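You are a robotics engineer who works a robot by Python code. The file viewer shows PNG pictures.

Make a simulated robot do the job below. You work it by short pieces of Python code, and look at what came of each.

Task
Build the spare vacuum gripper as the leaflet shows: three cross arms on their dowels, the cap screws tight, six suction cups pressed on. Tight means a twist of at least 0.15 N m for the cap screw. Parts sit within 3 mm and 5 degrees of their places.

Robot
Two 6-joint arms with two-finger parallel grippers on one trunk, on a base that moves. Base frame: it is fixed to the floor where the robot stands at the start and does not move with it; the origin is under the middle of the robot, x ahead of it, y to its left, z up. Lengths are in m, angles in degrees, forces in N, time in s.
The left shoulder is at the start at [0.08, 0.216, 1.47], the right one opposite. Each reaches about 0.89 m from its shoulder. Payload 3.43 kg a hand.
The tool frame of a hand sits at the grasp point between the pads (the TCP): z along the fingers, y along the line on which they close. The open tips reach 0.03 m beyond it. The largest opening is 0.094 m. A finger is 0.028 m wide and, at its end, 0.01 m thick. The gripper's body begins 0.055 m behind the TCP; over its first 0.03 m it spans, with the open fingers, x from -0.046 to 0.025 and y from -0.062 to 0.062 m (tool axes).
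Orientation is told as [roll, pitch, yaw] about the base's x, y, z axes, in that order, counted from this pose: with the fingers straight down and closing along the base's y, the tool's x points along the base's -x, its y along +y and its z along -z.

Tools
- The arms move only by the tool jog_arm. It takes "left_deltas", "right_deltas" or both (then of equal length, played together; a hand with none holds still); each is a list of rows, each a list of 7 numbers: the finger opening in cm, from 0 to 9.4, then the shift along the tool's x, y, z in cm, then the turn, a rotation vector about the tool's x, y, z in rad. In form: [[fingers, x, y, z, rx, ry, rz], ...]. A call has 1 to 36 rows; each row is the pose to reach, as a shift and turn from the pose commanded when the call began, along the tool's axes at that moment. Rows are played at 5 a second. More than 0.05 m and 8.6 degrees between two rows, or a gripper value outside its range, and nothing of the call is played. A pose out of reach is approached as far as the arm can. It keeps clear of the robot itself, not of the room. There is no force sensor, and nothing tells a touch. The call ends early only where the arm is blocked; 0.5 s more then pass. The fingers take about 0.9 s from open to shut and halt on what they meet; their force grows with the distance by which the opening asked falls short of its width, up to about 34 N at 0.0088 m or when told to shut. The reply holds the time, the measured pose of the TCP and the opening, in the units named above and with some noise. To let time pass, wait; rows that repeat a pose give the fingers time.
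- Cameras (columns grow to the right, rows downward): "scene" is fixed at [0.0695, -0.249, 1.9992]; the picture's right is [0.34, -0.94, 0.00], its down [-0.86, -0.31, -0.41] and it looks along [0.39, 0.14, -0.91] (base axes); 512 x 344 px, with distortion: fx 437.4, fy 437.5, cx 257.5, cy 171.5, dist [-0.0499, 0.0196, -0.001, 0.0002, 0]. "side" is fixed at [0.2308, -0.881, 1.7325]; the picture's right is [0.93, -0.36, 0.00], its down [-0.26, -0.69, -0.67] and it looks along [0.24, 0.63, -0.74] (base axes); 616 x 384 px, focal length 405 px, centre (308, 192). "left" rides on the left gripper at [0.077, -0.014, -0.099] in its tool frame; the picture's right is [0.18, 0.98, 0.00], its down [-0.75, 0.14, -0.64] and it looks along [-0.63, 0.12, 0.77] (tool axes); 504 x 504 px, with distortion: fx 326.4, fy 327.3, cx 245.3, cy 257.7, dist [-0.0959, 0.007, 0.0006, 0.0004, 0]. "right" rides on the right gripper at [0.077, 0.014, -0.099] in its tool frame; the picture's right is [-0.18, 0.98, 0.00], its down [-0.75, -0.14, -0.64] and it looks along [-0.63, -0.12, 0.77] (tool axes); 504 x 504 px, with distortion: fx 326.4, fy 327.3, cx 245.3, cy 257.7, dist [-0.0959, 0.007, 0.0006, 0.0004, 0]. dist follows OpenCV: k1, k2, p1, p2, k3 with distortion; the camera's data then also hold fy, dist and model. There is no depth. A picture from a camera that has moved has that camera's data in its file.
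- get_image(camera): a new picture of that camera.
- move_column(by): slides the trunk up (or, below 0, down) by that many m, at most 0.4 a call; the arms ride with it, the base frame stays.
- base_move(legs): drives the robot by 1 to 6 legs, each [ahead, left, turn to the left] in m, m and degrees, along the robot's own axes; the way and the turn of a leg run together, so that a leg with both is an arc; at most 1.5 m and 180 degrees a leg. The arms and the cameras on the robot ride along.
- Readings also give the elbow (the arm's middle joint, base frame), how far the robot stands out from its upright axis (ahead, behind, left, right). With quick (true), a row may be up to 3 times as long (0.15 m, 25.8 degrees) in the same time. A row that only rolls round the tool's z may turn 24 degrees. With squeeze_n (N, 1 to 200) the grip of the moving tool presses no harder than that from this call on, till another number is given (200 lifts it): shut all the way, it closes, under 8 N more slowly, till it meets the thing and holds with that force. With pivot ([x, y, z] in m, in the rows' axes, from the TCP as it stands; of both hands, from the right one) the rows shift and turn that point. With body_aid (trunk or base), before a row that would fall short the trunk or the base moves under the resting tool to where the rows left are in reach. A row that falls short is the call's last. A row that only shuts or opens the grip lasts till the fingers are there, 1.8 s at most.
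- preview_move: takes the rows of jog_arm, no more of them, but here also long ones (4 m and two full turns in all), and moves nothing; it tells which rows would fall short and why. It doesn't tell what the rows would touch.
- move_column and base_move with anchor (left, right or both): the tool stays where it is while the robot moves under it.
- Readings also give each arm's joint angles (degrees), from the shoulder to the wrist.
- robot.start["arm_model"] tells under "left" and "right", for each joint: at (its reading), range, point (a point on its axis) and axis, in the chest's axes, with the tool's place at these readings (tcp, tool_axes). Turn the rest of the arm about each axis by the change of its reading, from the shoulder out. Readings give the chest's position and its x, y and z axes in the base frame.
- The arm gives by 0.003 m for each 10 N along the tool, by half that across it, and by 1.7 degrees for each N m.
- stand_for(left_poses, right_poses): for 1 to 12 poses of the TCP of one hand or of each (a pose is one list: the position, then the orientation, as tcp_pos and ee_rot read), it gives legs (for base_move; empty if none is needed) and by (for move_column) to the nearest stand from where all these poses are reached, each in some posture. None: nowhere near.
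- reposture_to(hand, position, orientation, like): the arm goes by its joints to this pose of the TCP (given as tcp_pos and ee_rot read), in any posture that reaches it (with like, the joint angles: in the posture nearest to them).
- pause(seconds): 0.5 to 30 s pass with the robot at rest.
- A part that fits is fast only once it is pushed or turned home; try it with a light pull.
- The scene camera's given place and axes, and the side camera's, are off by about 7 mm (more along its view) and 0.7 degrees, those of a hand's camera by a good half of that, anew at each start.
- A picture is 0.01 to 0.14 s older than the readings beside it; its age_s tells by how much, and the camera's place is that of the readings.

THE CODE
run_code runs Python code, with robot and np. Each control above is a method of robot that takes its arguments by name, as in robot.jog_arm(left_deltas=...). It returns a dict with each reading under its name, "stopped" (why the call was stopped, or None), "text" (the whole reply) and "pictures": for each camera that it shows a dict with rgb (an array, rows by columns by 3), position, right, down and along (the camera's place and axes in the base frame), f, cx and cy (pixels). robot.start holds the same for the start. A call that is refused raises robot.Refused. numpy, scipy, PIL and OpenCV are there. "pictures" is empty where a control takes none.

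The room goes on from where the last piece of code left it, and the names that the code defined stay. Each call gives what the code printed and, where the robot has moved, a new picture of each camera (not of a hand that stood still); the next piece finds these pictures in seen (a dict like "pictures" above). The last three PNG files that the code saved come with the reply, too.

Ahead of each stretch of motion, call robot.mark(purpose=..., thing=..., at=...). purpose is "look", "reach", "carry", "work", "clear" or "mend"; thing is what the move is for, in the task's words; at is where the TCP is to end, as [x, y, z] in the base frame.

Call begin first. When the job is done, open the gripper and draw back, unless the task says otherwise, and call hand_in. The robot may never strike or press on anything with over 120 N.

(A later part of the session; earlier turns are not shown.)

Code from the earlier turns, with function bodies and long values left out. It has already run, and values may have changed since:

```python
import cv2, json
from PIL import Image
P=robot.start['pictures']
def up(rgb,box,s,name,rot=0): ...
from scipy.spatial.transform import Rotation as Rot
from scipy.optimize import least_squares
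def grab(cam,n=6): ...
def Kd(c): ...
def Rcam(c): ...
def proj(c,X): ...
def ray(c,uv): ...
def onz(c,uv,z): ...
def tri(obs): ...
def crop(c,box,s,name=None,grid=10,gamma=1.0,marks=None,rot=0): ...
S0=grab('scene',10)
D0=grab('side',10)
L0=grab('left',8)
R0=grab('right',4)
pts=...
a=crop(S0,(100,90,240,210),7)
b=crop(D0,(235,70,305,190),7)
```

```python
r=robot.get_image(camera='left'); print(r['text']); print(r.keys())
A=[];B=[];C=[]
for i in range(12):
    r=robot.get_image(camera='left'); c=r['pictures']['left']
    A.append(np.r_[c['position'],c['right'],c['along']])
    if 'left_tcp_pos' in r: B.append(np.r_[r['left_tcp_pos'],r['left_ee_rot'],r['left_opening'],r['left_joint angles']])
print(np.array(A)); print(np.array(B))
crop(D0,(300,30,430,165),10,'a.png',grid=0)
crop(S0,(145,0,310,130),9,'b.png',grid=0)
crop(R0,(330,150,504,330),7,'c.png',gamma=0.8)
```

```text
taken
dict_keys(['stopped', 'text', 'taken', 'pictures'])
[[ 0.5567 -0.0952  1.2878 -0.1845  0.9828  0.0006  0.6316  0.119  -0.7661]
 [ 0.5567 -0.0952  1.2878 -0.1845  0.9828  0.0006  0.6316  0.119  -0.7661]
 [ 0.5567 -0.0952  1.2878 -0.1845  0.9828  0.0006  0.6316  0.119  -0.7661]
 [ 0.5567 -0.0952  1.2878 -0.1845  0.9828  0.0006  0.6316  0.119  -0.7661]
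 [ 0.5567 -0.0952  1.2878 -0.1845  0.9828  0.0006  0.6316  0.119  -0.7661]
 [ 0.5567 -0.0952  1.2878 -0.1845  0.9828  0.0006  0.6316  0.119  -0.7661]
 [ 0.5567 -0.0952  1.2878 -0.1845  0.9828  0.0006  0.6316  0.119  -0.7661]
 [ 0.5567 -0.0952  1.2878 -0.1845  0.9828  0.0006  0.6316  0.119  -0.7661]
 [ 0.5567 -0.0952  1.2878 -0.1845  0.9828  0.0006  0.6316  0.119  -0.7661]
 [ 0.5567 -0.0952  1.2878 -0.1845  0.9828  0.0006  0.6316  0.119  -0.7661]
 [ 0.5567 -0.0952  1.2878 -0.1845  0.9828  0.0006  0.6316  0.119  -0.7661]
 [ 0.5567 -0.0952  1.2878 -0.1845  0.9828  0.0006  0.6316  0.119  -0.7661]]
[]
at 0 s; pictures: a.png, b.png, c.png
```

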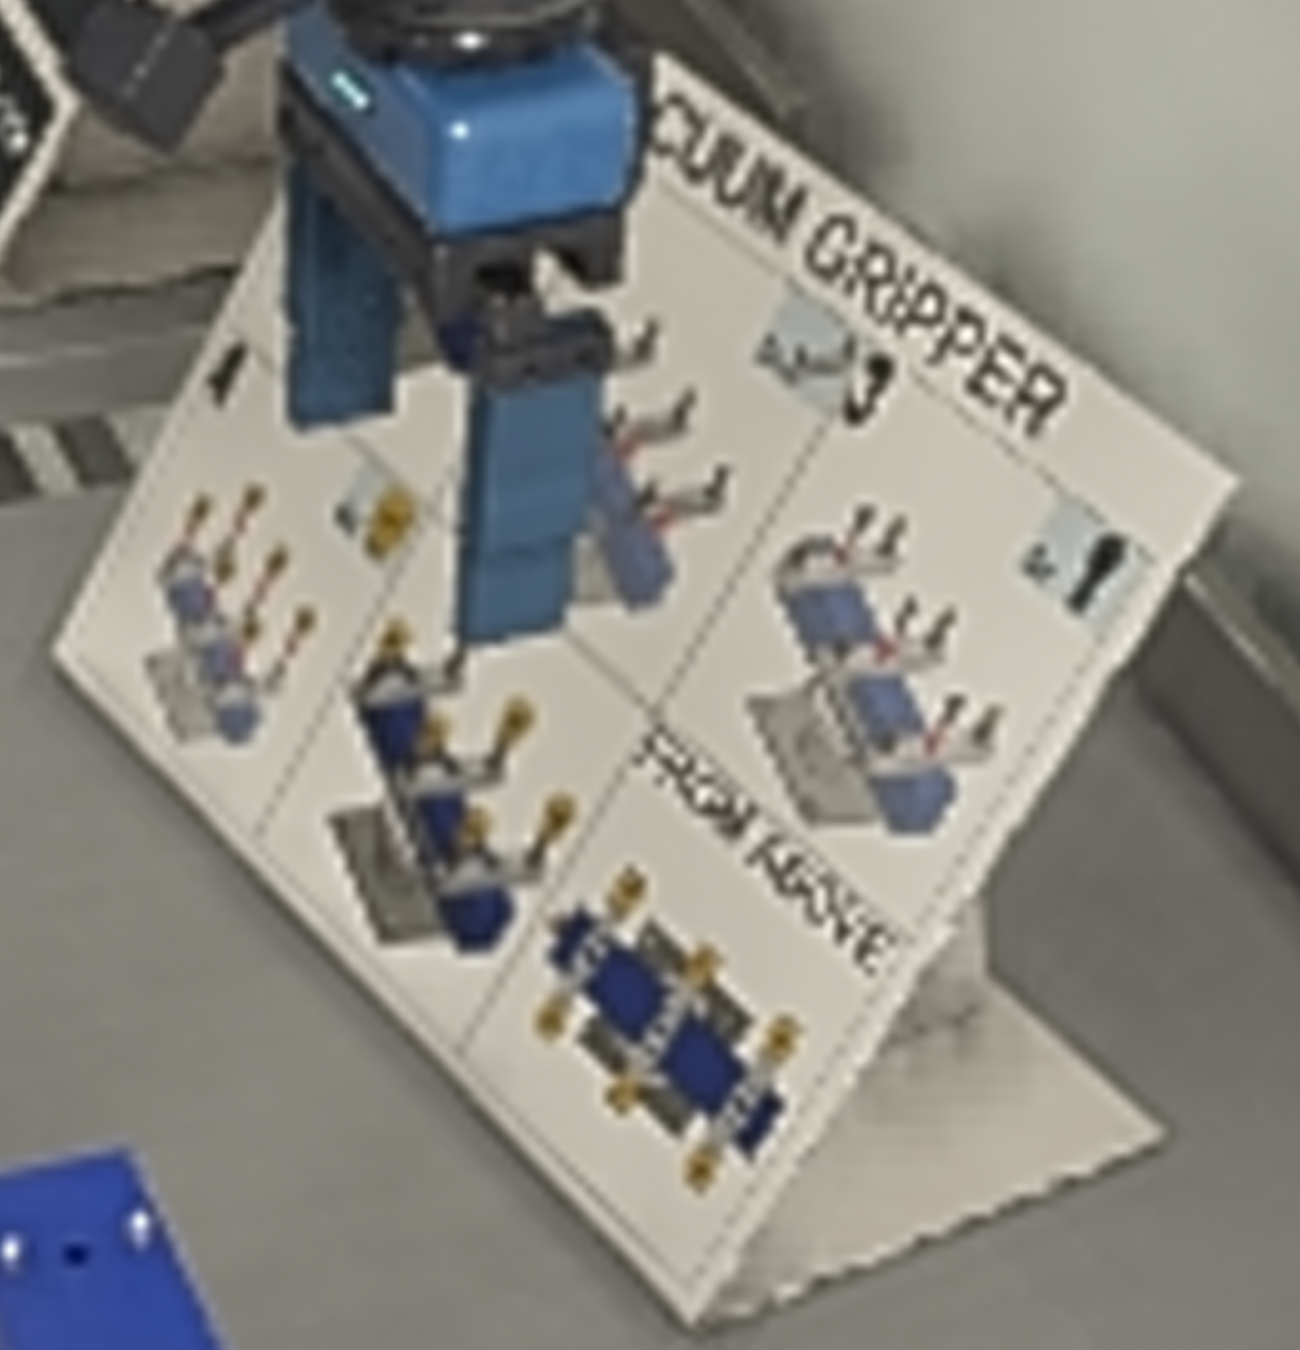

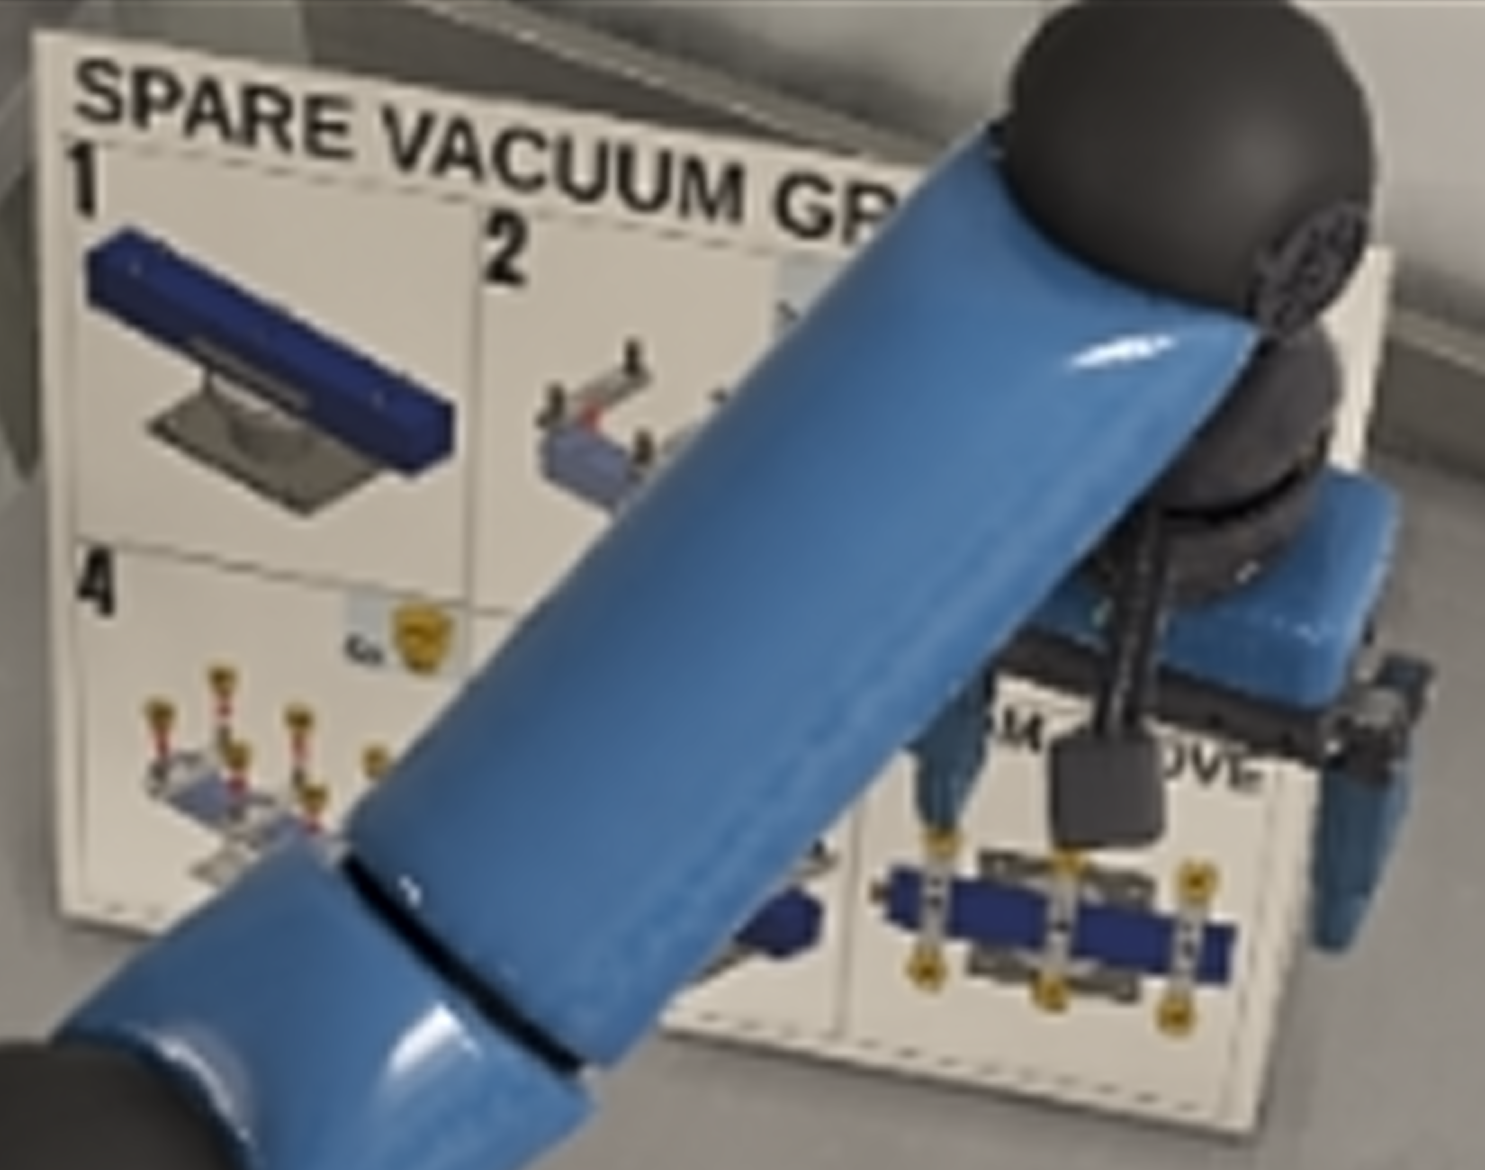

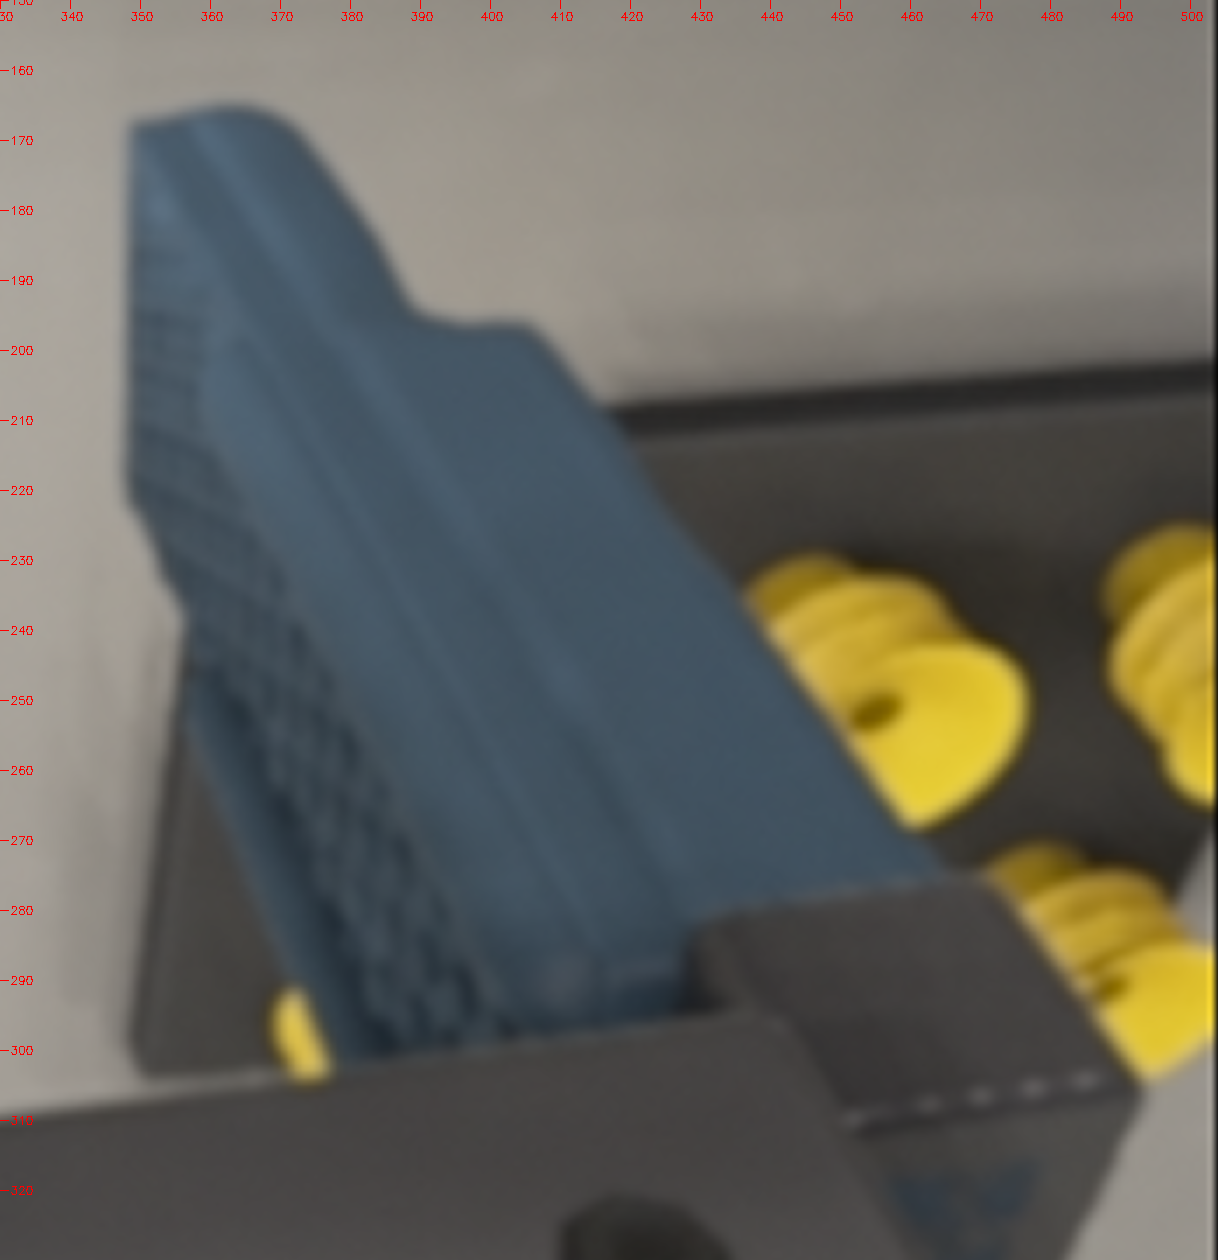

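```python
r=robot.preview_move(left_deltas=[[9.4,10,10,5,0,0,0]]); print(r)
a=crop(L0,(110,155,180,235),8);b=crop(L0,(325,190,395,270),8)
c_=crop(R0,(105,190,175,270),8);d=crop(R0,(330,155,400,235),8)
def Rt(rpy):
    return Rot.from_euler('xyz',rpy,degrees=True).as_matrix()@np.diag([-1.,1,-1])
st=robot.start
for h,c in (('left',L0),('right',R0)):
    R=Rt(st[h+'_ee_rot']);p=np.array(st[h+'_tcp_pos'])
    print(h,'mount',R.T@(c['position']-p),Rcam(c)@R)
    for x in (.014,-.014):
        for y in (-.047,.047):
            print(x,y,proj(c,p+R@np.array([x,y,.03])))
Image.fromarray(np.vstack([np.hstack([a,b]),np.hstack([c_,d])])).save('a.png')
```

```text
{'stopped': None, 'text': 'left hand would fall short: row 1 (row 1: joint 5 at its end (1 is at the shoulder); short by 0.143 m and 0.0 degrees; no clear posture reaches the last pose from here; it does with the base -0.071 m ahead and 0.071 to the left; it does with the tool turned by [0.0, -30.0, 0.0] degrees about the base axes; with body_aid the robot looks for a place from which the rows are in reach)', 'left hand would fall short': 'row 1 (row 1: joint 5 at its end (1 is at the shoulder); short by 0.143 m and 0.0 degrees; no clear posture reaches the last pose from here; it does with the base -0.071 m ahead and 0.071 to the left; it does with the tool turned by [0.0, -30.0, 0.0] degrees about the base axes; with body_aid the robot looks for a place from which the rows are in reach)', 'pictures': {}}
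left mount [ 0.0764 -0.0163 -0.0985] [[ 0.1828  0.9832 -0.0003]
 [-0.7521  0.1397 -0.644 ]
 [-0.6331  0.1179  0.765 ]]
0.014 -0.047 [[145.8256 161.699 ]]
0.014 0.047 [[357.7064 197.8645]]
-0.014 -0.047 [[145.9001 217.1517]]
-0.014 0.047 [[336.0458 245.9433]]
right mount [ 0.0777  0.0136 -0.0981] [[-0.1854  0.9827 -0.0009]
 [-0.7527 -0.1426 -0.6428]
 [-0.6318 -0.1185  0.766 ]]
0.014 -0.047 [[139.4465 200.5874]]
0.014 0.047 [[351.4602 164.1203]]
-0.014 -0.047 [[160.5664 248.3877]]
-0.014 0.047 [[350.7989 219.2431]]
at 0 s; pictures: scene, side, a.png
```

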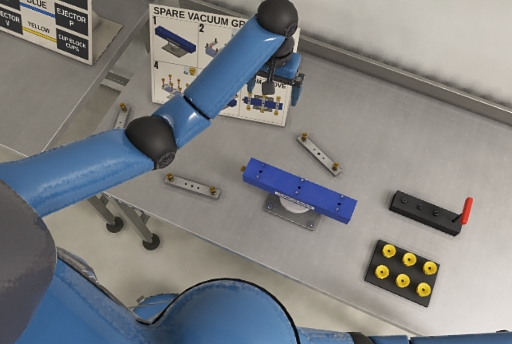

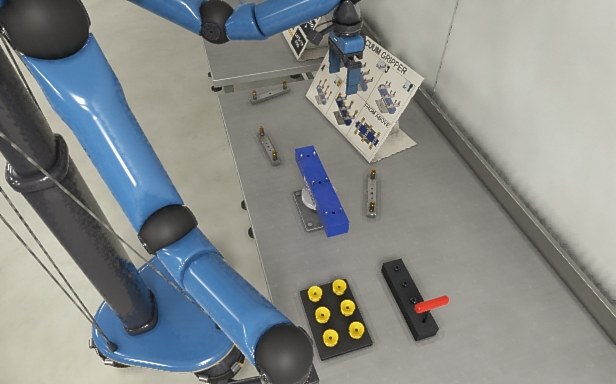

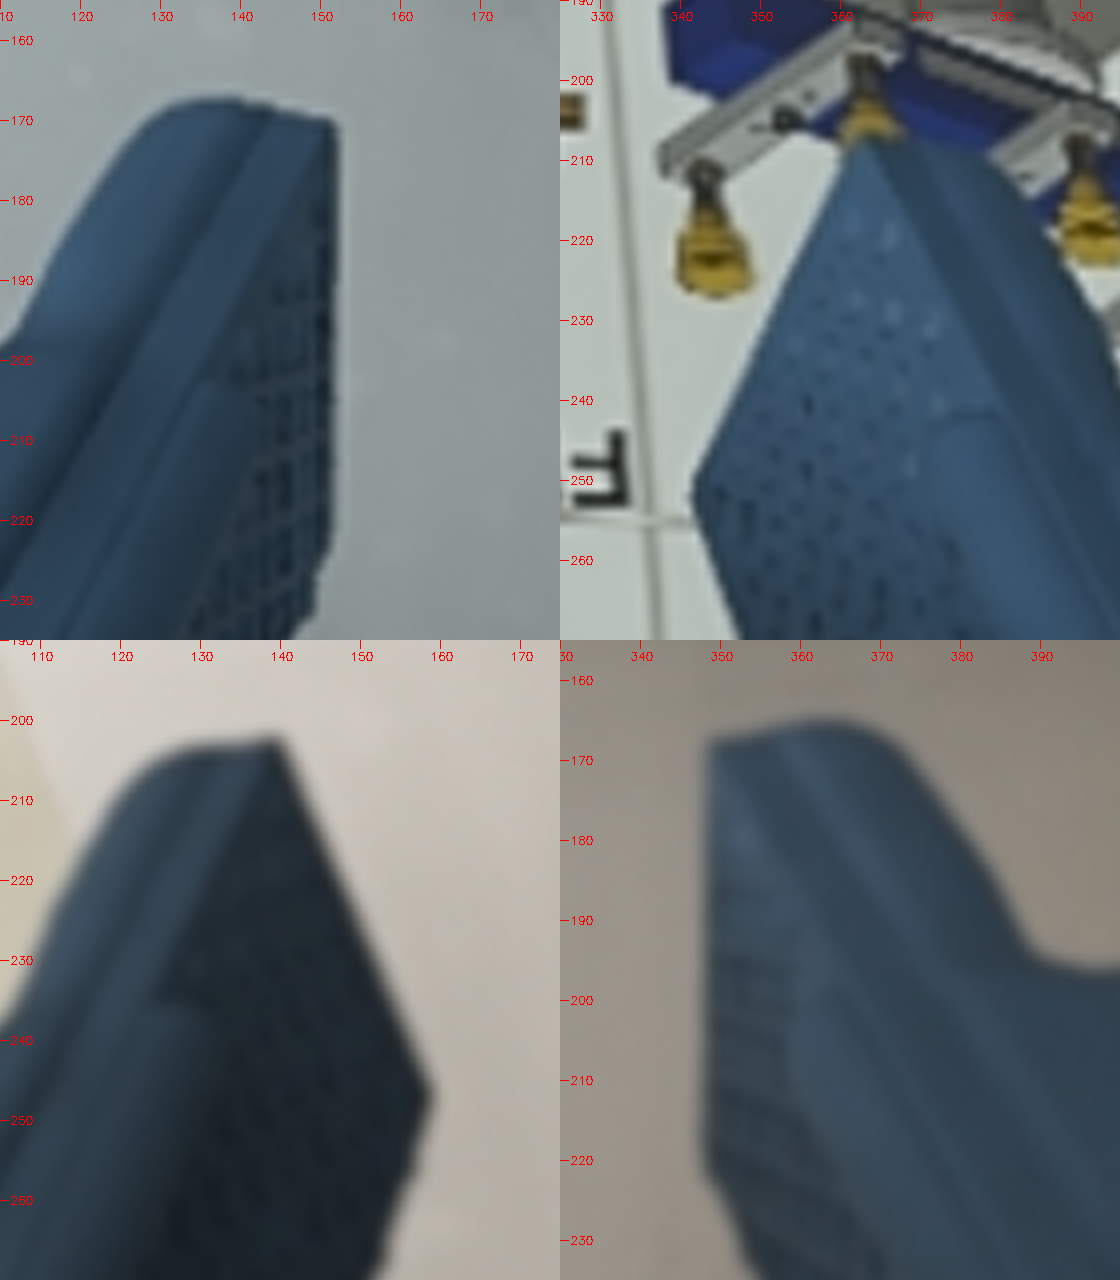

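```python
from scipy.sparse import lil_matrix
def projn(c,Y):
    # Y in camera axes (N,3)
    K,d=Kd(c); x=Y[:,0]/Y[:,2]; y=Y[:,1]/Y[:,2]; r2=x*x+y*y
    k=1+d[0]*r2+d[1]*r2*r2+d[4]*r2**3
    xd=x*k+2*d[2]*x*y+d[3]*(r2+2*x*x); yd=y*k+d[2]*(r2+2*y*y)+2*d[3]*x*y
    return np.c_[K[0,0]*xd+K[0,2],K[1,1]*yd+K[1,2]]
def proj(c,X):
    X=np.atleast_2d(np.array(X,float)); return projn(c,(X-c['position'])@Rcam(c).T)
MNT={'left':(np.array([0.077,-0.014,-0.099]),Rcam(L0)@Rt(st['left_ee_rot'])),
     'right':(np.array([0.077,0.014,-0.099]),Rcam(R0)@Rt(st['right_ee_rot']))}
V={}  # views
def addview(n,c,cam,rd=None):
    v=dict(c=c,cam=cam,obs={},tool={})
    if rd is not None:
        v['p']=np.array(rd[cam+'_tcp_pos'],float); v['R']=Rt(rd[cam+'_ee_rot'])
    V[n]=v; return v
addview('S',S0,'scene');addview('D',D0,'side');addview('L0',L0,'left',st);addview('R0',R0,'right',st)
V['S']['obs']={'h1':(260.1,171.1),'h2':(298.8,187.0),'h3':(338.8,203.5),'C':(318.4,153.4),'Ca':(313.9,149.0),'Cb':(323.1,157.9),
 'c1':(251,156.7),'c2':(357,200),'leaf':(284.5,126),'B':(191.7,185.5),'Ba':(185.4,183.5),'Bb':(197.8,187.5),
 'u1':(388.4,250.5),'u2':(408.7,259.1),'u3':(429.4,267.7),'u4':(381.4,271.6),'u5':(402.1,280.4),'u6':(422.9,289.2),
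 's1':(403.9,199.8),'s2':(419.9,206.2),'s3':(436.0,212.6),'kh':(452.6,220.6),'t3':(439.5,264.5),'t4':(426.7,306.5),'t1':(364,279.3),'k1':(397.5,189.7),'k2':(459,232)}
V['D']['obs']={'h1':(307.6,155.4),'h2':(319.4,182.1),'h3':(333.0,212.3),'C':(371.5,192.9),'Ca':(371.5,188.2),'Cb':(371.5,197.9),
 'c1':(313,144.7),'c2':(349,221.5),'leaf':(369,162.5),'B':(267.9,146.1),'Ba':(266,143),'Bb':(269.8,150),
 'u1':(338.6,286.5),'u2':(347.1,307.2),'u3':(356.1,329.6),'u4':(314.7,293.2),'u5':(322.1,314.5),'u6':(330.0,337.5),
 's1':(396.6,266.9),'s2':(404.8,282.7),'s3':(413.2,299.3),'kh':(423.2,320.8),'t3':(372.3,342.3),'t4':(321.3,358.8),'t1':(299.5,290.7),'k1':(400.7,258),'k2':(418.5,334.7)}
V['L0']['obs']={'C':(140.8,106.7),'Ca':(153.4,115.7),'Cb':(127.7,97.5),'c1':(298.5,30.2),'leaf':(230.5,161.5)}
V['R0']['obs']={'u5':(455.0,251.7),'u2':(488.5,291.3)}
V['L0']['tool']={(.014,-.047,.03):(152.3,170),(-.014,-.047,.03):(151.6,223),(.014,.047,.03):(363,206),(-.014,.047,.03):(341.3,251.3)}
V['R0']['tool']={(.014,-.047,.03):(140.2,201.8),(-.014,-.047,.03):(159.2,247.2),(.014,.047,.03):(348.3,167.3),(-.014,.047,.03):(347.9,221.5)}
for k in ['u2','u5','u3','u6','u1','u4']:
    X=tri([(S0,V['S']['obs'][k]),(D0,V['D']['obs'][k])])[0]; print(k,X,proj(R0,X+[.012,.008,-.015]))
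```

```text
u2 [ 0.4509 -0.5257  0.8929] [[449.0571 295.2917]]
u5 [ 0.3924 -0.5215  0.8918] [[466.4642 249.8049]]
u3 [ 0.4466 -0.58    0.895 ] [[397.5543 301.4898]]
u6 [ 0.3883 -0.5754  0.893 ] [[409.2918 255.6139]]
u1 [ 0.4549 -0.4713  0.8915] [[498.439  289.4038]]
u4 [ 0.3966 -0.467   0.8902] [[520.4501 244.0072]]
at 0 s; pictures: none, as the robot has not moved
```

```python
V['R0']['obs']={'u5':(455.0,251.7),'u1':(488.5,291.3)}
CAMS=['scene','side','left','right']
LEVEL=[['h1','h2','h3','c1','c2'],['C','Ca','Cb','B','Ba','Bb','A','Aa','Ab'],['u1','u2','u3','u4','u5','u6'],['s1','s2','s3'],['kh','k1','k2'],['t1','t3','t4']]
LM={}; COR={k:np.zeros(6) for k in CAMS}
def campose(v,cor,dn=None):
    # returns position, R (rows = cam axes) 
    if v['cam'] in('scene','side'):
        return v['c']['position']+cor[:3], Rot.from_rotvec(cor[3:]).as_matrix()@Rcam(v['c'])
    m,Rm=MNT[v['cam']]; p=v['p'];R=v['R']
    if dn is not None: p=p+dn[:3]; R=Rot.from_rotvec(dn[3:]).as_matrix()@R
    return p+R@(m+cor[:3]), Rot.from_rotvec(cor[3:]).as_matrix()@Rm@R.T
def cc(v):
    c=dict(v['c']); p,R=campose(v,COR[v['cam']],v.get('dn')); c['position']=p; c['right'],c['down'],c['along']=R; return c
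SIGP=0.0005;SIGR=np.radians(0.08); EXTRA=[]
def BA(show=True):
    names=sorted({k for v in V.values() for k in v['obs']})
    names=[n for n in names if sum(n in v['obs'] for v in V.values())>=2]
    for n in names:
        if n not in LM: LM[n]=tri([(cc(v),v['obs'][n]) for v in V.values() if n in v['obs']])[0]
    hv=[n for n,v in V.items() if 'p' in v]
    x0=np.concatenate([COR[k] for k in CAMS]+[V[n].get('dn',np.zeros(6)) for n in hv]+[LM[n] for n in names])
    def unpack(x):
        cor={k:x[6*i:6*i+6] for i,k in enumerate(CAMS)}
        dn={n:x[24+6*i:30+6*i] for i,n in enumerate(hv)}; o=24+6*len(hv)
        lm={n:x[o+3*i:o+3*i+3] for i,n in enumerate(names)}
        return cor,dn,lm
    def res(x,rep=None):
        cor,dn,lm=unpack(x); r=[]
        for k in CAMS:
            sp,sr=(0.006,np.radians(.5)) if k in('scene','side') else (0.003,np.radians(.35))
            r+= [cor[k][:3]/sp,cor[k][3:]/sr]
        for n in hv: r+=[dn[n][:3]/V[n].get('sp',SIGP),dn[n][3:]/V[n].get('sr',SIGR)]
        for n,v in V.items():
            p,R=campose(v,cor[v['cam']],dn.get(n))
            ks=[k for k in v['obs'] if k in lm]
            if ks:
                e=projn(v['c'],(np.array([lm[k] for k in ks])-p)@R.T)-np.array([v['obs'][k] for k in ks])
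                r.append(e.ravel()/0.4)
                if rep is not None: rep[n]=dict(zip(ks,np.round(e,1).tolist()))
            if v['tool']:
                m,Rm=MNT[v['cam']]; cr=cor[v['cam']]
                e=projn(v['c'],(np.array(list(v['tool']))-m-cr[:3])@(Rot.from_rotvec(cr[3:]).as_matrix()@Rm).T)-np.array(list(v['tool'].values()))
                r.append(e.ravel()/1.5)
                if rep is not None: rep[n+'tool']=np.round(e,1).tolist()
        for g in LEVEL:
            z=np.array([lm[k][2] for k in g if k in lm])
            if len(z)>1: r.append((z-z.mean())/0.0002)
        for f in EXTRA: r.append(np.atleast_1d(f(lm,cor,dn)))
        return np.concatenate(r)
    s=least_squares(res,x0,loss='soft_l1',f_scale=2.0,x_scale=1e-3)
    cor,dn,lm=unpack(s.x); COR.update(cor); LM.update(lm)
    for n in hv: V[n]['dn']=dn[n]
    cov=np.linalg.pinv(s.jac.T@s.jac); sd=np.sqrt(np.diag(cov)); sc,sdn,sl=unpack(sd)
    rep={};res(s.x,rep)
    print('cost',round(s.cost,1),'n',len(s.fun)-len(s.x))
    for k in CAMS: print(k,np.round(cor[k][:3]*1000,2),np.round(np.degrees(cor[k][3:]),2),'sd',np.round(sc[k][:3]*1000,2),np.round(np.degrees(sc[k][3:]),2))
    if show:
        for n in names:
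            if show is True or n in show: print(n,lm[n],np.round(sl[n]*1000,1))
    for n,e in rep.items():
        if isinstance(e,dict):
            b={k:x for k,x in e.items() if np.hypot(*x)>0.9}
            if b: print('res',n,b)
        elif show is True: print(n,e)
    return rep
rep=BA()
```

```text
cost 13.3 n 83
scene [ 8.56 -1.24 -5.96] [-0.41  0.25  0.47] sd [4.7  4.81 4.61] [0.25 0.23 0.2 ]
side [-1.62 -7.67  6.14] [ 0.12 -0.12 -0.13] sd [3.81 3.37 4.63] [0.23 0.2  0.22]
left [ 1.65 -4.55  1.75] [-0.09  0.27  0.08] sd [0.87 0.98 1.  ] [0.29 0.32 0.22]
right [ 2.26  0.24 -0.79] [-0.04 -0.18  0.3 ] sd [0.9  0.94 1.05] [0.31 0.29 0.26]
B [0.4658 0.0957 0.8507] [2.2 2.4 2.6]
Ba [0.4649 0.1145 0.8507] [2.2 2.5 2.6]
Bb [0.4662 0.0766 0.8507] [2.2 2.4 2.6]
C [ 0.6896 -0.2111  0.8507] [2.  1.7 2.6]
Ca [ 0.6986 -0.1944  0.8507] [2.  1.7 2.6]
Cb [ 0.6806 -0.2281  0.8507] [1.9 1.7 2.6]
c1 [ 0.5673 -0.048   0.9433] [1.4 1.4 2.3]
c2 [ 0.5462 -0.3472  0.9433] [1.7 1.6 2.3]
h1 [ 0.536  -0.0853  0.9433] [1.8 1.8 2.3]
h2 [ 0.5283 -0.1956  0.9433] [1.7 1.7 2.3]
h3 [ 0.5207 -0.3059  0.9433] [1.7 1.6 2.3]
k1 [ 0.6469 -0.4513  0.8723] [2.2 1.9 2.7]
k2 [ 0.5847 -0.6369  0.8723] [2.3 1.9 2.7]
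kh [ 0.6109 -0.6138  0.8723] [2.3 1.9 2.7]
leaf [ 0.7472 -0.0852  0.8427] [2.6 2.1 3.8]
s1 [ 0.6199 -0.474   0.8815] [2.1 1.8 2.6]
s2 [ 0.6167 -0.5191  0.8815] [2.1 1.8 2.6]
s3 [ 0.6133 -0.5638  0.8815] [2.2 1.9 2.6]
t1 [ 0.3817 -0.4322  0.8485] [1.9 1.7 2.7]
t3 [ 0.4887 -0.6097  0.8486] [2.2 1.9 2.7]
t4 [ 0.3699 -0.6013  0.8485] [2.1 1.8 2.7]
u1 [ 0.4685 -0.4686  0.8746] [2.  1.7 2.3]
u2 [ 0.465  -0.5238  0.8747] [2.  1.7 2.3]
u3 [ 0.4613 -0.5792  0.8747] [2.1 1.8 2.3]
u4 [ 0.4087 -0.4647  0.8747] [1.9 1.7 2.3]
u5 [ 0.4051 -0.5199  0.8747] [1.7 1.4 2.3]
u6 [ 0.4011 -0.5748  0.8747] [2.1 1.8 2.3]
L0tool [[-0.0, -0.8], [0.2, 0.7], [-0.1, -1.0], [-0.5, 0.9]]
R0tool [[-0.6, -0.3], [0.9, 1.5], [-0.0, -0.3], [-0.3, -0.5]]
at 0 s; pictures: none, as the robot has not moved
```

```python
Sc=cc(V['S']);Dc=cc(V['D'])
for nm,uv in dict(A=(269.5,93),Ap1=(254.3,98.7),Ap2=(284.4,87.7)).items(): print(nm,onz(Dc,uv,0.8507+(0 if nm=='A' else .002)))
print(onz(Sc,(119.8,121.9),.8507),onz(Sc,(118,127),.8507))
print('post tips C',tri([(Sc,(304.2,134)),(Dc,(373.1,170)),(cc(V['L0']),(178,145.5))]),tri([(Sc,(335.7,163.6)),(Dc,(372.2,202.3)),(cc(V['L0']),(85,81))]))
print('handle',tri([(Sc,(469,199.8)),(Dc,(444.3,299.5))]),tri([(Sc,(462.8,220.8)),(Dc,(418.2,308.5))]))
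print('leaflet',tri([(Sc,(148.8,3.5)),(Dc,(330,25))]),onz(Sc,(151.5,101.5),.843),onz(Dc,(305.3,95.5),.843),tri([(Sc,(299.7,27.5)),(Dc,(423.8,78))]))
AM=robot.start['arm_model']
def fk(h,q,links=False):
    m=AM[h];T=np.eye(4);P=[]
    for i in range(7):
        a=np.array(m['axis'][i]);pt=np.array(m['point'][i]);P.append(T[:3,:3]@pt+T[:3,3])
        if np.linalg.norm(a)<.5: continue
        R=Rot.from_rotvec(a/np.linalg.norm(a)*np.radians(q[i]-m['at'][i])).as_matrix()
        A=np.eye(4);A[:3,:3]=R;A[:3,3]=pt-R@pt;T=T@A
    p=T[:3,:3]@np.array(m['tcp'])+T[:3,3];R=T[:3,:3]@np.array(m['tool_axes']).T
    return (p,R,P) if links else (p,R)
def ik(h,p,yaw,zc,q0=None):
    R=Rt([0,0,yaw]);p=np.array(p)-[0,0,zc]
    sh=np.array(AM[h]['point'][1]);az=np.degrees(np.arctan2(p[1]-sh[1],p[0]-sh[0]));sg=1 if h=='left' else -1
    q0=np.array([sg*az,30,0,70,0,-100,(yaw-az) if h=='left' else (yaw-az)*-1])
    q0[6]= AM[h]['at'][6]+ (yaw) - (az-sg*AM[h]['at'][0]) if True else 0
    def f(x):
        q=np.r_[x[:2],0,x[2:]];pp,RR=fk(h,q);return np.r_[(pp-p)*10,Rot.from_matrix(RR@R.T).as_rotvec()]
    s=least_squares(f,np.r_[q0[:2],q0[3:]]);return np.round(np.r_[s.x[:2],0,s.x[2:]],1),round(np.linalg.norm(s.fun[:3])*100,1)
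for zc in (1.32,1.36,1.40,1.45,1.50):
    print('chest',zc)
    for nm,h,p,y in [('A','left',(.55,.33,.875),0),('B','left',(.466,.096,.875),-87),('h1L','left',(.536,-.085,1.01),-4),('h2L','left',(.528,-.196,.975),-4),('h2Lhi','left',(.528,-.196,1.03),-4),('C','right',(.69,-.211,.875),62),('h3','right',(.52,-.306,1.02),-4),('s3','right',(.613,-.564,.90),-4),('key','right',(.611,-.614,.96),-4),('keyh2','right',(.528,-.196,1.07),0),('cup','right',(.4,-.465,.89),0),('cupon','right',(.46,-.19,1.05),0)]:
        print('  ',nm,*ik(h,p,y,zc))
```

```text
A [0.5613 0.3834 0.8507]
Ap1 [0.4969 0.3658 0.8527]
Ap2 [0.6245 0.3937 0.8527]
[0.5806 0.3883 0.8507] [0.5627 0.3848 0.8507]
post tips C (array([ 0.7195, -0.1548,  0.883 ]), [array([ 0.2, -0.2]), array([0., 0.]), array([ 0.4, -0.5])]) (array([ 0.659 , -0.2678,  0.8832]), [array([ 0.1, -0.1]), array([ 0.1, -0. ]), array([ 0.3, -0.5])])
handle (array([ 0.6402, -0.6162,  0.9578]), [array([-0.1,  0.2]), array([ 0.2, -0.2])]) (array([ 0.5807, -0.6123,  0.9528]), [array([-0.1,  0.2]), array([ 0.2, -0.1])])
leaflet (array([0.7979, 0.3388, 1.1116]), [array([-1.8,  8.6]), array([ 4.9, -5.1])]) [0.6853 0.3341 0.843 ] [0.6861 0.3301 0.843 ] (array([ 0.8993, -0.0617,  1.1008]), [array([ 0., -0.]), array([-0.,  0.])])
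chest 1.32
   A [  13.6   22.8    0.    88.3   -0.  -111.1  -13.6] 0.0
   B [ -17.2   10.7    0.   105.8   -0.  -116.6  -69.8] 0.0
   h1L [ -33.4   40.3    0.    83.7   -0.  -124.1   29.4] 0.0
   h2L [ -42.6   48.8    0.    60.7   -0.  -109.4   38.6] 0.0
   h2Lhi [ -42.6   51.9    0.    64.6   -0.  -116.6   38.6] 0.0
   C [ -0.4  47.3   0.   45.5   0.  -92.8 -61.6] 0.0
   h3 [  11.6   28.4    0.   108.3    0.  -136.7   -7.6] 0.0
   s3 [ 33.2  55.7   0.   33.5  -0.  -89.2 -29.2] 0.0
   key [ 36.9  67.    0.   21.   -0.  -88.  -32.9] 0.0
   keyh2 [  -2.5   33.8    0.   110.2    0.  -144.     2.5] 0.0
   cup [  37.9   11.8    0.   107.2   -0.  -119.   -37.9] 0.0
   cupon [  -3.8   24.2    0.   124.     0.  -148.1    3.8] 0.0
chest 1.36
   A [  13.6   21.5    0.    83.    -0.  -104.5  -13.6] 0.0
   B [ -17.2    9.     0.   100.7   -0.  -109.7  -69.8] 0.0
   h1L [ -33.4   37.5    0.    81.1   -0.  -118.6   29.4] 0.0
   h2L [ -42.6   47.3    0.    56.3   -0.  -103.6   38.6] 0.0
   h2Lhi [ -42.6   49.5    0.    62.    -0.  -111.5   38.6] 0.0
   C [ -0.4  49.3   0.   34.4   0.  -83.7 -61.6] 0.0
   h3 [  11.6   24.6    0.   106.     0.  -130.7   -7.6] 0.0
   s3 [ 33.2  62.3   0.   12.5  -0.  -74.2 -29.2] 0.5
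   key [ 36.9  67.6   0.   12.5  -0.  -78.2 -32.9] 1.7
   keyh2 [  -2.5   29.3    0.   109.     0.  -138.3    2.5] 0.0
   cup [  37.9    9.8    0.   102.4   -0.  -112.2  -37.9] 0.0
   cupon [  -3.8   19.2    0.   122.2    0.  -141.3    3.8] 0.0
chest 1.4
   A [ 13.6  21.    0.   76.6  -0.  -97.5 -13.6] 0.0
   B [ -17.2    7.9    0.    94.8   -0.  -102.7  -69.8] 0.0
   h1L [ -33.4   35.3    0.    77.6   -0.  -112.9   29.4] 0.0
   h2L [-42.6  46.7   0.   50.2  -0.  -96.9  38.6] 0.0
   h2Lhi [ -42.6   47.7    0.    58.1   -0.  -105.8   38.6] 0.0
   C [ -0.4  56.3   0.   12.5   0.  -67.5 -61.6] 1.2
   h3 [  11.6   21.4    0.   103.     0.  -124.4   -7.6] 0.0
   s3 [ 33.2  58.7   0.   12.5  -0.  -66.8 -29.2] 4.3
   key [ 36.9  64.1   0.   12.5  -0.  -71.7 -32.9] 4.6
   keyh2 [  -2.5   25.4    0.   106.9    0.  -132.3    2.5] 0.0
   cup [  37.9    8.5    0.    96.8   -0.  -105.2  -37.9] 0.0
   cupon [  -3.8   14.8    0.   119.6    0.  -134.4    3.8] 0.0
chest 1.45
   A [ 13.6  21.6   0.   66.7  -0.  -88.2 -13.6] 0.0
   B [-17.2   7.7   0.   86.1  -0.  -93.8 -69.8] 0.0
   h1L [ -33.4   33.4    0.    71.7   -0.  -105.1   29.4] 0.0
   h2L [-42.6  47.9   0.   38.8  -0.  -86.8  38.6] 0.0
   h2Lhi [-42.6  46.7   0.   51.1  -0.  -97.8  38.6] 0.0
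   C [ -0.4  51.7   0.   12.5   0.  -56.7 -61.6] 8.2
   h3 [  11.6   18.2    0.    98.1    0.  -116.3   -7.6] 0.0
   s3 [ 33.2  54.1   0.   12.5  -0.  -56.6 -29.2] 11.1
   key [ 36.9  59.6   0.   12.5  -0.  -62.8 -32.9] 9.6
   keyh2 [  -2.5   21.2    0.   103.2    0.  -124.4    2.5] 0.0
   cup [ 37.9   7.9   0.   88.5  -0.  -96.4 -37.9] 0.0
   cupon [  -3.8   10.3    0.   115.2    0.  -125.6    3.8] 0.0
chest 1.5
   A [ 13.6  24.1   0.   53.5  -0.  -77.6 -13.6] 0.0
   B [-17.2   8.8   0.   75.6  -0.  -84.4 -69.8] 0.0
   h1L [-33.4  32.7   0.   63.9  -0.  -96.6  29.4] 0.0
   h2L [-42.6  56.3   0.   12.5  -0.  -67.8  38.6] 0.9
   h2Lhi [-42.6  47.6   0.   40.3  -0.  -87.9  38.6] 0.0
   C [ -0.4  46.8   0.   12.5   0.  -45.  -61.6] 19.7
   h3 [  11.6   16.1    0.    91.8    0.  -108.    -7.6] 0.0
   s3 [ 33.2  49.3   0.   12.5  -0.  -45.5 -29.2] 22.2
   key [ 36.9  55.    0.   12.5  -0.  -52.8 -32.9] 17.3
   keyh2 [  -2.5   18.1    0.    98.2    0.  -116.3    2.5] 0.0
   cup [ 37.9   8.6   0.   78.6  -0.  -87.2 -37.9] 0.0
   cupon [  -3.8    7.     0.   109.7    0.  -116.8    3.8] 0.0
at 0 s; pictures: none, as the robot has not moved
```

```python
from scipy.ndimage import gaussian_filter1d
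CMD={'left':dict(p=np.array([0.6326,-0.0787,1.1900]),R=Rt([0,0,0]),o=9.4,yaw=0.),
     'right':dict(p=np.array([0.2715,-0.6921,1.0004]),R=Rt([0,0,0]),o=9.4,yaw=0.)}
LAST=dict(robot.start)
def plan(h,wps,v=0.035,w=7.0,smooth=0.02,nmin=2,ramp=2.0,oend=1.0):
    # wps: list of (x,y,z,yaw,open_cm); smooth path, eased; returns list of absolute (p,yaw,open)
    c=CMD[h]; W=np.array([np.r_[c['p'],c['yaw'],c['o']]]+[list(x) for x in wps],float)
    seg=np.maximum(np.maximum(np.linalg.norm(np.diff(W[:,:3],axis=0),axis=1),np.abs(np.diff(W[:,3]))*v/w),1e-6)
    s=np.r_[0,np.cumsum(seg)]; N=600; u=np.linspace(0,s[-1],N)
    Q=np.array([np.interp(u,s,W[:,i]) for i in range(5)]).T
    if len(wps)>1 and smooth>0:
        E=np.vstack([2*Q[0]-Q[:0:-1],Q,2*Q[-1]-Q[-2::-1]])
        Q=gaussian_filter1d(E,smooth/s[-1]*N,axis=0,mode='nearest')[N-1:2*N-1]; Q[0]=W[0];Q[-1]=W[-1]
    d=np.maximum(np.linalg.norm(np.diff(Q[:,:3],axis=0),axis=1),np.abs(np.diff(Q[:,3]))*v/w)+1e-9
    s=np.r_[0,np.cumsum(d)]
    n=max(nmin,int(np.ceil(s[-1]/v+ramp)))
    t=(np.arange(n)+.5); vel=np.minimum(1,np.minimum(t,n-t)/max(ramp,.5)); f=np.cumsum(vel)/vel.sum()*s[-1]
    return [np.array([np.interp(x,s,Q[:,i]) for i in range(5)]) for x in f]
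TILT={'left':np.eye(3),'right':np.eye(3)}
def rows(h,path):
    c=CMD[h];out=[]
    for q in path:
        R=Rt([0,0,q[3]])
        rv=np.array([0,0,-np.radians(q[3]-c['yaw'])])
        out.append([float(np.clip(q[4],0,9.4))]+list(map(float,c['R'].T@(q[:3]-c['p'])*100))+list(map(float,rv)))
    return out
def report(r,hs):
    for h in hs:
        c=CMD[h]
        print(h,'t',r['clock'],'pos',r[h+'_tcp_pos'],'rot',r[h+'_ee_rot'],'open',r[h+'_opening'],'| meas-cmd mm',np.round((np.array(r[h+'_tcp_pos'])-c['p'])*1000,1),'dyaw',round((r[h+'_ee_rot'][2]-c['yaw']+180)%360-180,2),'q',r[h+'_joint angles'],'chest',r['chest position'][2])
    if r['stopped']: print('STOPPED',r['stopped']); print(r['text'])
def play(paths,**kw):
    global LAST
    n=max(len(p) for p in paths.values())
    paths={h:list(p)+[p[-1]]*(n-len(p)) for h,p in paths.items()}
    r=robot.jog_arm(**{h+'_deltas':rows(h,p) for h,p in paths.items()},**kw); LAST=r
    for h,p in paths.items():
        q=p[-1]; CMD[h].update(p=q[:3].copy(),yaw=float(q[3]),R=Rt([0,0,q[3]]),o=float(q[4]))
    report(r,paths); return r
def go(h,wps,kw={},**k): return play({h:plan(h,wps,**k)},**kw)
def prev(h,wps,**k):
    p=plan(h,wps,**k); r=robot.preview_move(**{h+'_deltas':rows(h,p)}); print(len(p),r['text'])
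prev('left',[(0.545,0.005,1.06,-45,7),(0.466,0.096,0.93,-88,4.5),(0.466,0.096,0.875,-88,4.5)])
```

```text
16 left hand would fall short: row 3, 4, 5, 6 (row 3: joint 5 at its end (1 is at the shoulder); short by 0.028 m and 7.0 degrees; another posture of the arm reaches the last pose; with body_aid the robot looks for a place from which the rows are in reach)
at 0 s; pictures: scene, side
```

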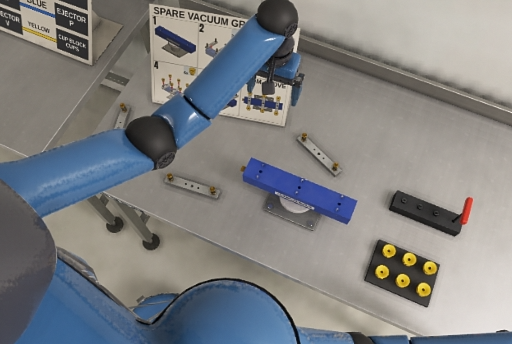

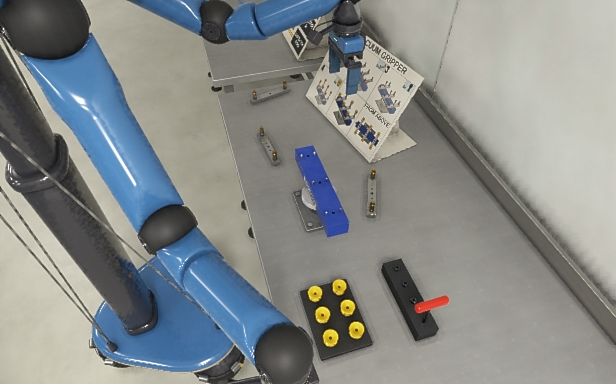

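```python
for r_ in np.arange(0.36,0.66,0.02):
    ok=[dz for dz in np.arange(-0.75,-0.2,0.01) if (lambda s: s[1]<0.2 and s[0][5]>-114 and s[0][3]>22)(ik('right',(0.0797+r_,-0.2154,1.47+dz),0,1.47))]
    print(round(r_,2),round(min(ok),2) if ok else None,round(max(ok),2) if ok else None)
w=[(0.61,-0.06,1.12,-12,8.5),(0.555,-0.025,1.04,-38,7)]
p=plan('left',w); r=robot.preview_move(left_deltas=rows('left',p)); print(r['text'])
if 'short' not in r['text']:
    robot.mark(purpose='reach',thing='cross arm',at=[0.466,0.096,0.875])
    r=play({'left':p})
    L1=grab('left',6); addview('L1',L1,'left',r)
    R=Rt(r['left_ee_rot']); print('mount',R.T@(L1['position']-r['left_tcp_pos']),Rcam(L1)@R); print(r['text'])
    crop(L1,(0,0,504,400),3,'a.png',grid=20,marks=proj(cc(V['L1']),[LM[k] for k in LM]))
```

```text
0.36 -0.75 -0.47
0.38 -0.75 -0.47
0.4 -0.75 -0.47
0.42 -0.74 -0.46
0.44 -0.72 -0.45
0.46 -0.7 -0.44
0.48 -0.68 -0.43
0.5 -0.66 -0.42
0.52 -0.64 -0.41
0.54 -0.62 -0.39
0.56 -0.59 -0.38
0.58 -0.56 -0.35
0.6 -0.52 -0.33
0.62 -0.48 -0.3
0.64 -0.43 -0.26
0.66 -0.37 -0.21
every row is in reach
left t 2.6 pos [0.5553, -0.0252, 1.0402] rot [0.0, -0.1, -38.0] open 0.0701 | meas-cmd mm [ 0.3 -0.2  0.2] dyaw 0.0 q [-26.8, 31.2, 0.0, 77.4, 0.0, -108.4, -11.1] chest 1.4703
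mount [ 0.0755 -0.0152 -0.0987] [[ 0.1845  0.9828  0.0017]
 [-0.7521  0.1423 -0.6435]
 [-0.6327  0.1175  0.7654]]
clock: 2.6
left_tcp_pos: [0.5553, -0.0252, 1.0402]
left_ee_rot: [0.0, -0.1, -38.0]
left_opening: 0.0701
left_joint angles: [-26.8, 31.2, 0.0, 77.4, 0.0, -108.4, -11.1]
left_elbow: [0.2747, 0.1168, 1.1793]
right_tcp_pos: [0.2718, -0.6922, 0.9999]
right_ee_rot: [0.0, 0.1, 0.0]
right_opening: 0.094
right_joint angles: [68.1, 26.9, 0.0, 77.1, 0.0, -104.1, -68.1]
right_elbow: [0.1562, -0.3997, 1.1643]
left joints allow a turn about the tool's z of: [160.0, -180.0]
trunk travel left (down, up): [-0.801, 0.039]
robot x, y, heading: [-0.0003, 0.0018, 0.1]
stands out: [0.606, 0.332, 0.309, 0.755]
chest position: [-0.0001, 0.001, 1.4703]
chest axes: [[1.0, 0.0, -0.0002], [0.0, 1.0, 0.0001], [0.0002, -0.0001, 1.0]]
at 3 s; pictures: scene, left, side, a.png
```

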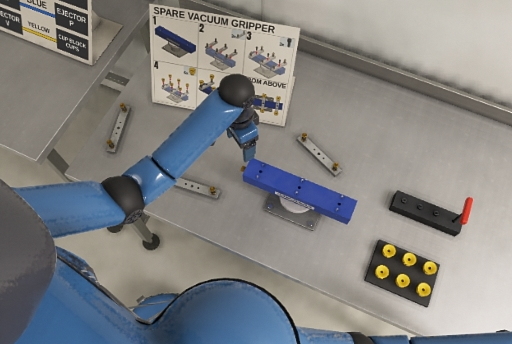

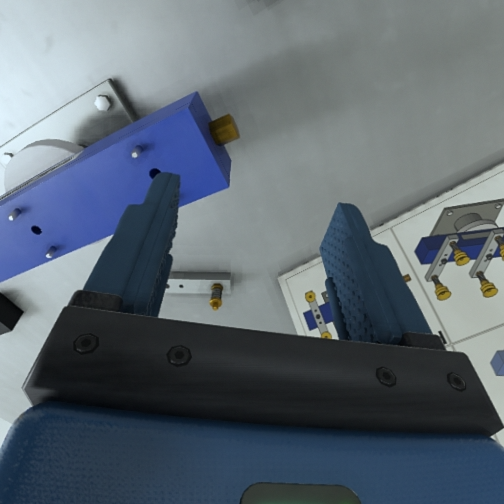

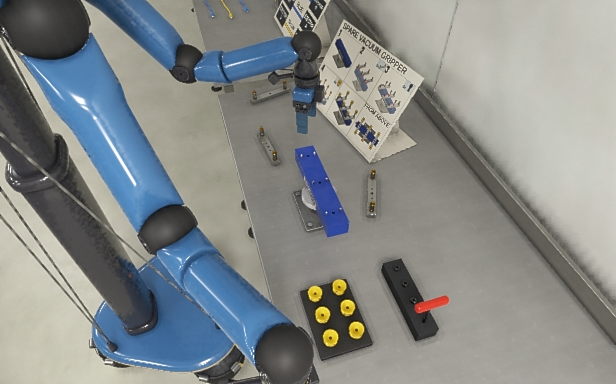

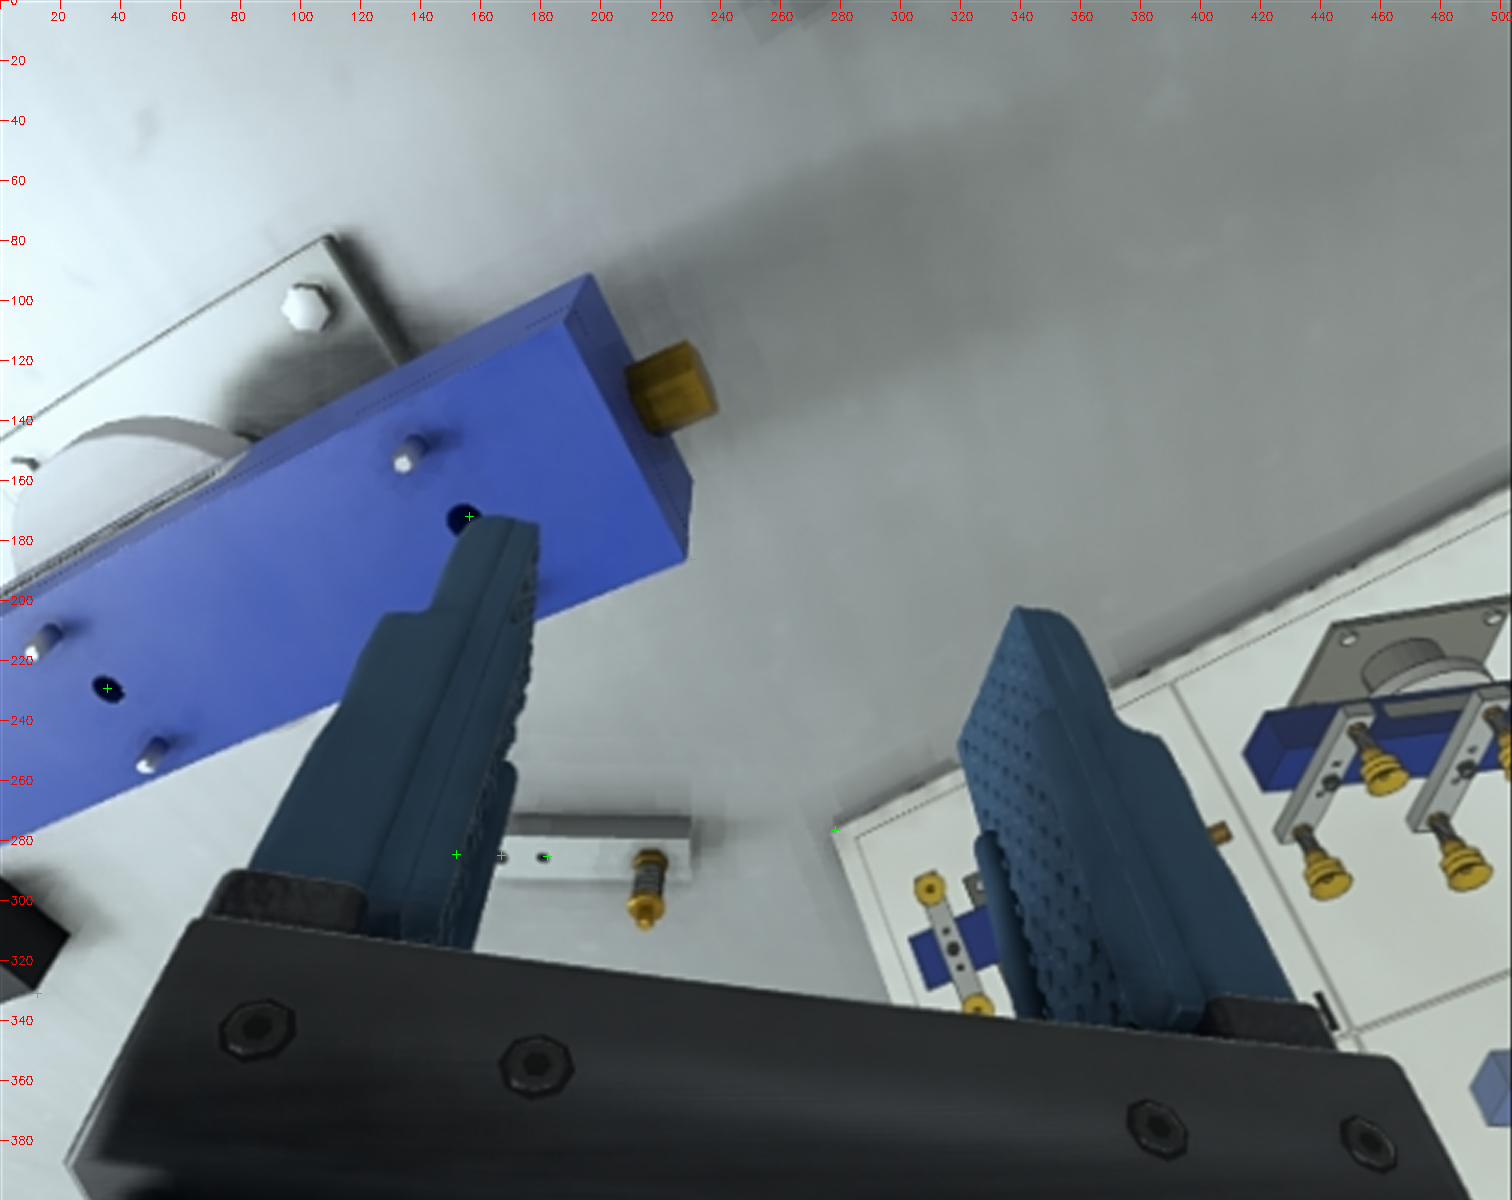

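```python
def gray(c): 
    a=c.get('f64',c['rgb']).astype(float); return a@np.array([.3,.4,.3])
def blob(c,uv,r,it=3,ch=None,sign=1):
    g=gray(c) if ch is None else c.get('f64',c['rgb'])[...,ch].astype(float)
    g=g*sign
    uv=np.array(uv,float)
    for _ in range(it):
        n=int(np.ceil(r*4)); xs=np.arange(-n,n+1)/4; X,Y=np.meshgrid(xs+uv[0],xs+uv[1])
        p=cv2.remap(g.astype(np.float32),X.astype(np.float32),Y.astype(np.float32),cv2.INTER_CUBIC,borderMode=cv2.BORDER_REPLICATE)
        rr=np.hypot(X-uv[0],Y-uv[1]); bg=np.median(p[(rr>r*.85)&(rr<=r)]); lo=np.percentile(p[rr<=r],3)
        w=np.clip(((bg-p)/(bg-lo)-0.35)/0.3,0,1)*(rr<=r); uv=np.array([(w*X).sum(),(w*Y).sum()])/w.sum()
    return tuple(np.round(uv,2)),np.sqrt(w.sum()/16/np.pi)
S1=grab('scene',8);D1=grab('side',8)
print(blob(L1,(36,229.5),8,ch=2),blob(L1,(181,285.5),4))
for k,r_ in (('C',5),('Ca',4),('Cb',4)):
    b=blob(L0,V['L0']['obs'][k],r_); print(k,b); V['L0']['obs'][k]=b[0]
for vn,c in (('S',S0),('D',D0)):
    for k in ['h1','h2','h3','C','Ca','Cb','B','Ba','Bb','u1','u2','u3','u4','u5','u6']:
        b=blob(c,V[vn]['obs'][k],3 if k[0] in 'hu' else 2.3,ch=2 if k[0]=='h' else None)
        if np.hypot(*(np.array(b[0])-V[vn]['obs'][k]))<0.6: V[vn]['obs'][k]=b[0]
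        else: print(vn,k,b)
a=crop(L1,(120,80,250,210),8);b=crop(L1,(0,195,70,265),8);c_=crop(L1,(160,260,290,320),8); d=crop(S1,(95,95,165,155),8)
im=np.zeros((1040+480,1600,3),np.uint8);im[:1040,:1040]=a;im[:560,1040:]=b;im[1040:,:1040]=c_;im[560:1040,1040:]=d
Image.fromarray(im).save('a.png')
crop(S1,(145,0,310,130),9,'b.png',grid=0)
```

```text
((np.float64(35.91), np.float64(229.65)), np.float32(4.476986)) ((np.float64(180.76), np.float64(285.79)), np.float32(1.7238694))
C ((np.float64(140.75), np.float64(106.7)), np.float32(3.2479646))
Ca ((np.float64(153.4), np.float64(115.7)), np.float32(1.9823365))
Cb ((np.float64(127.75), np.float64(97.51)), np.float32(1.9902772))
at 3 s; pictures: a.png, b.png
```

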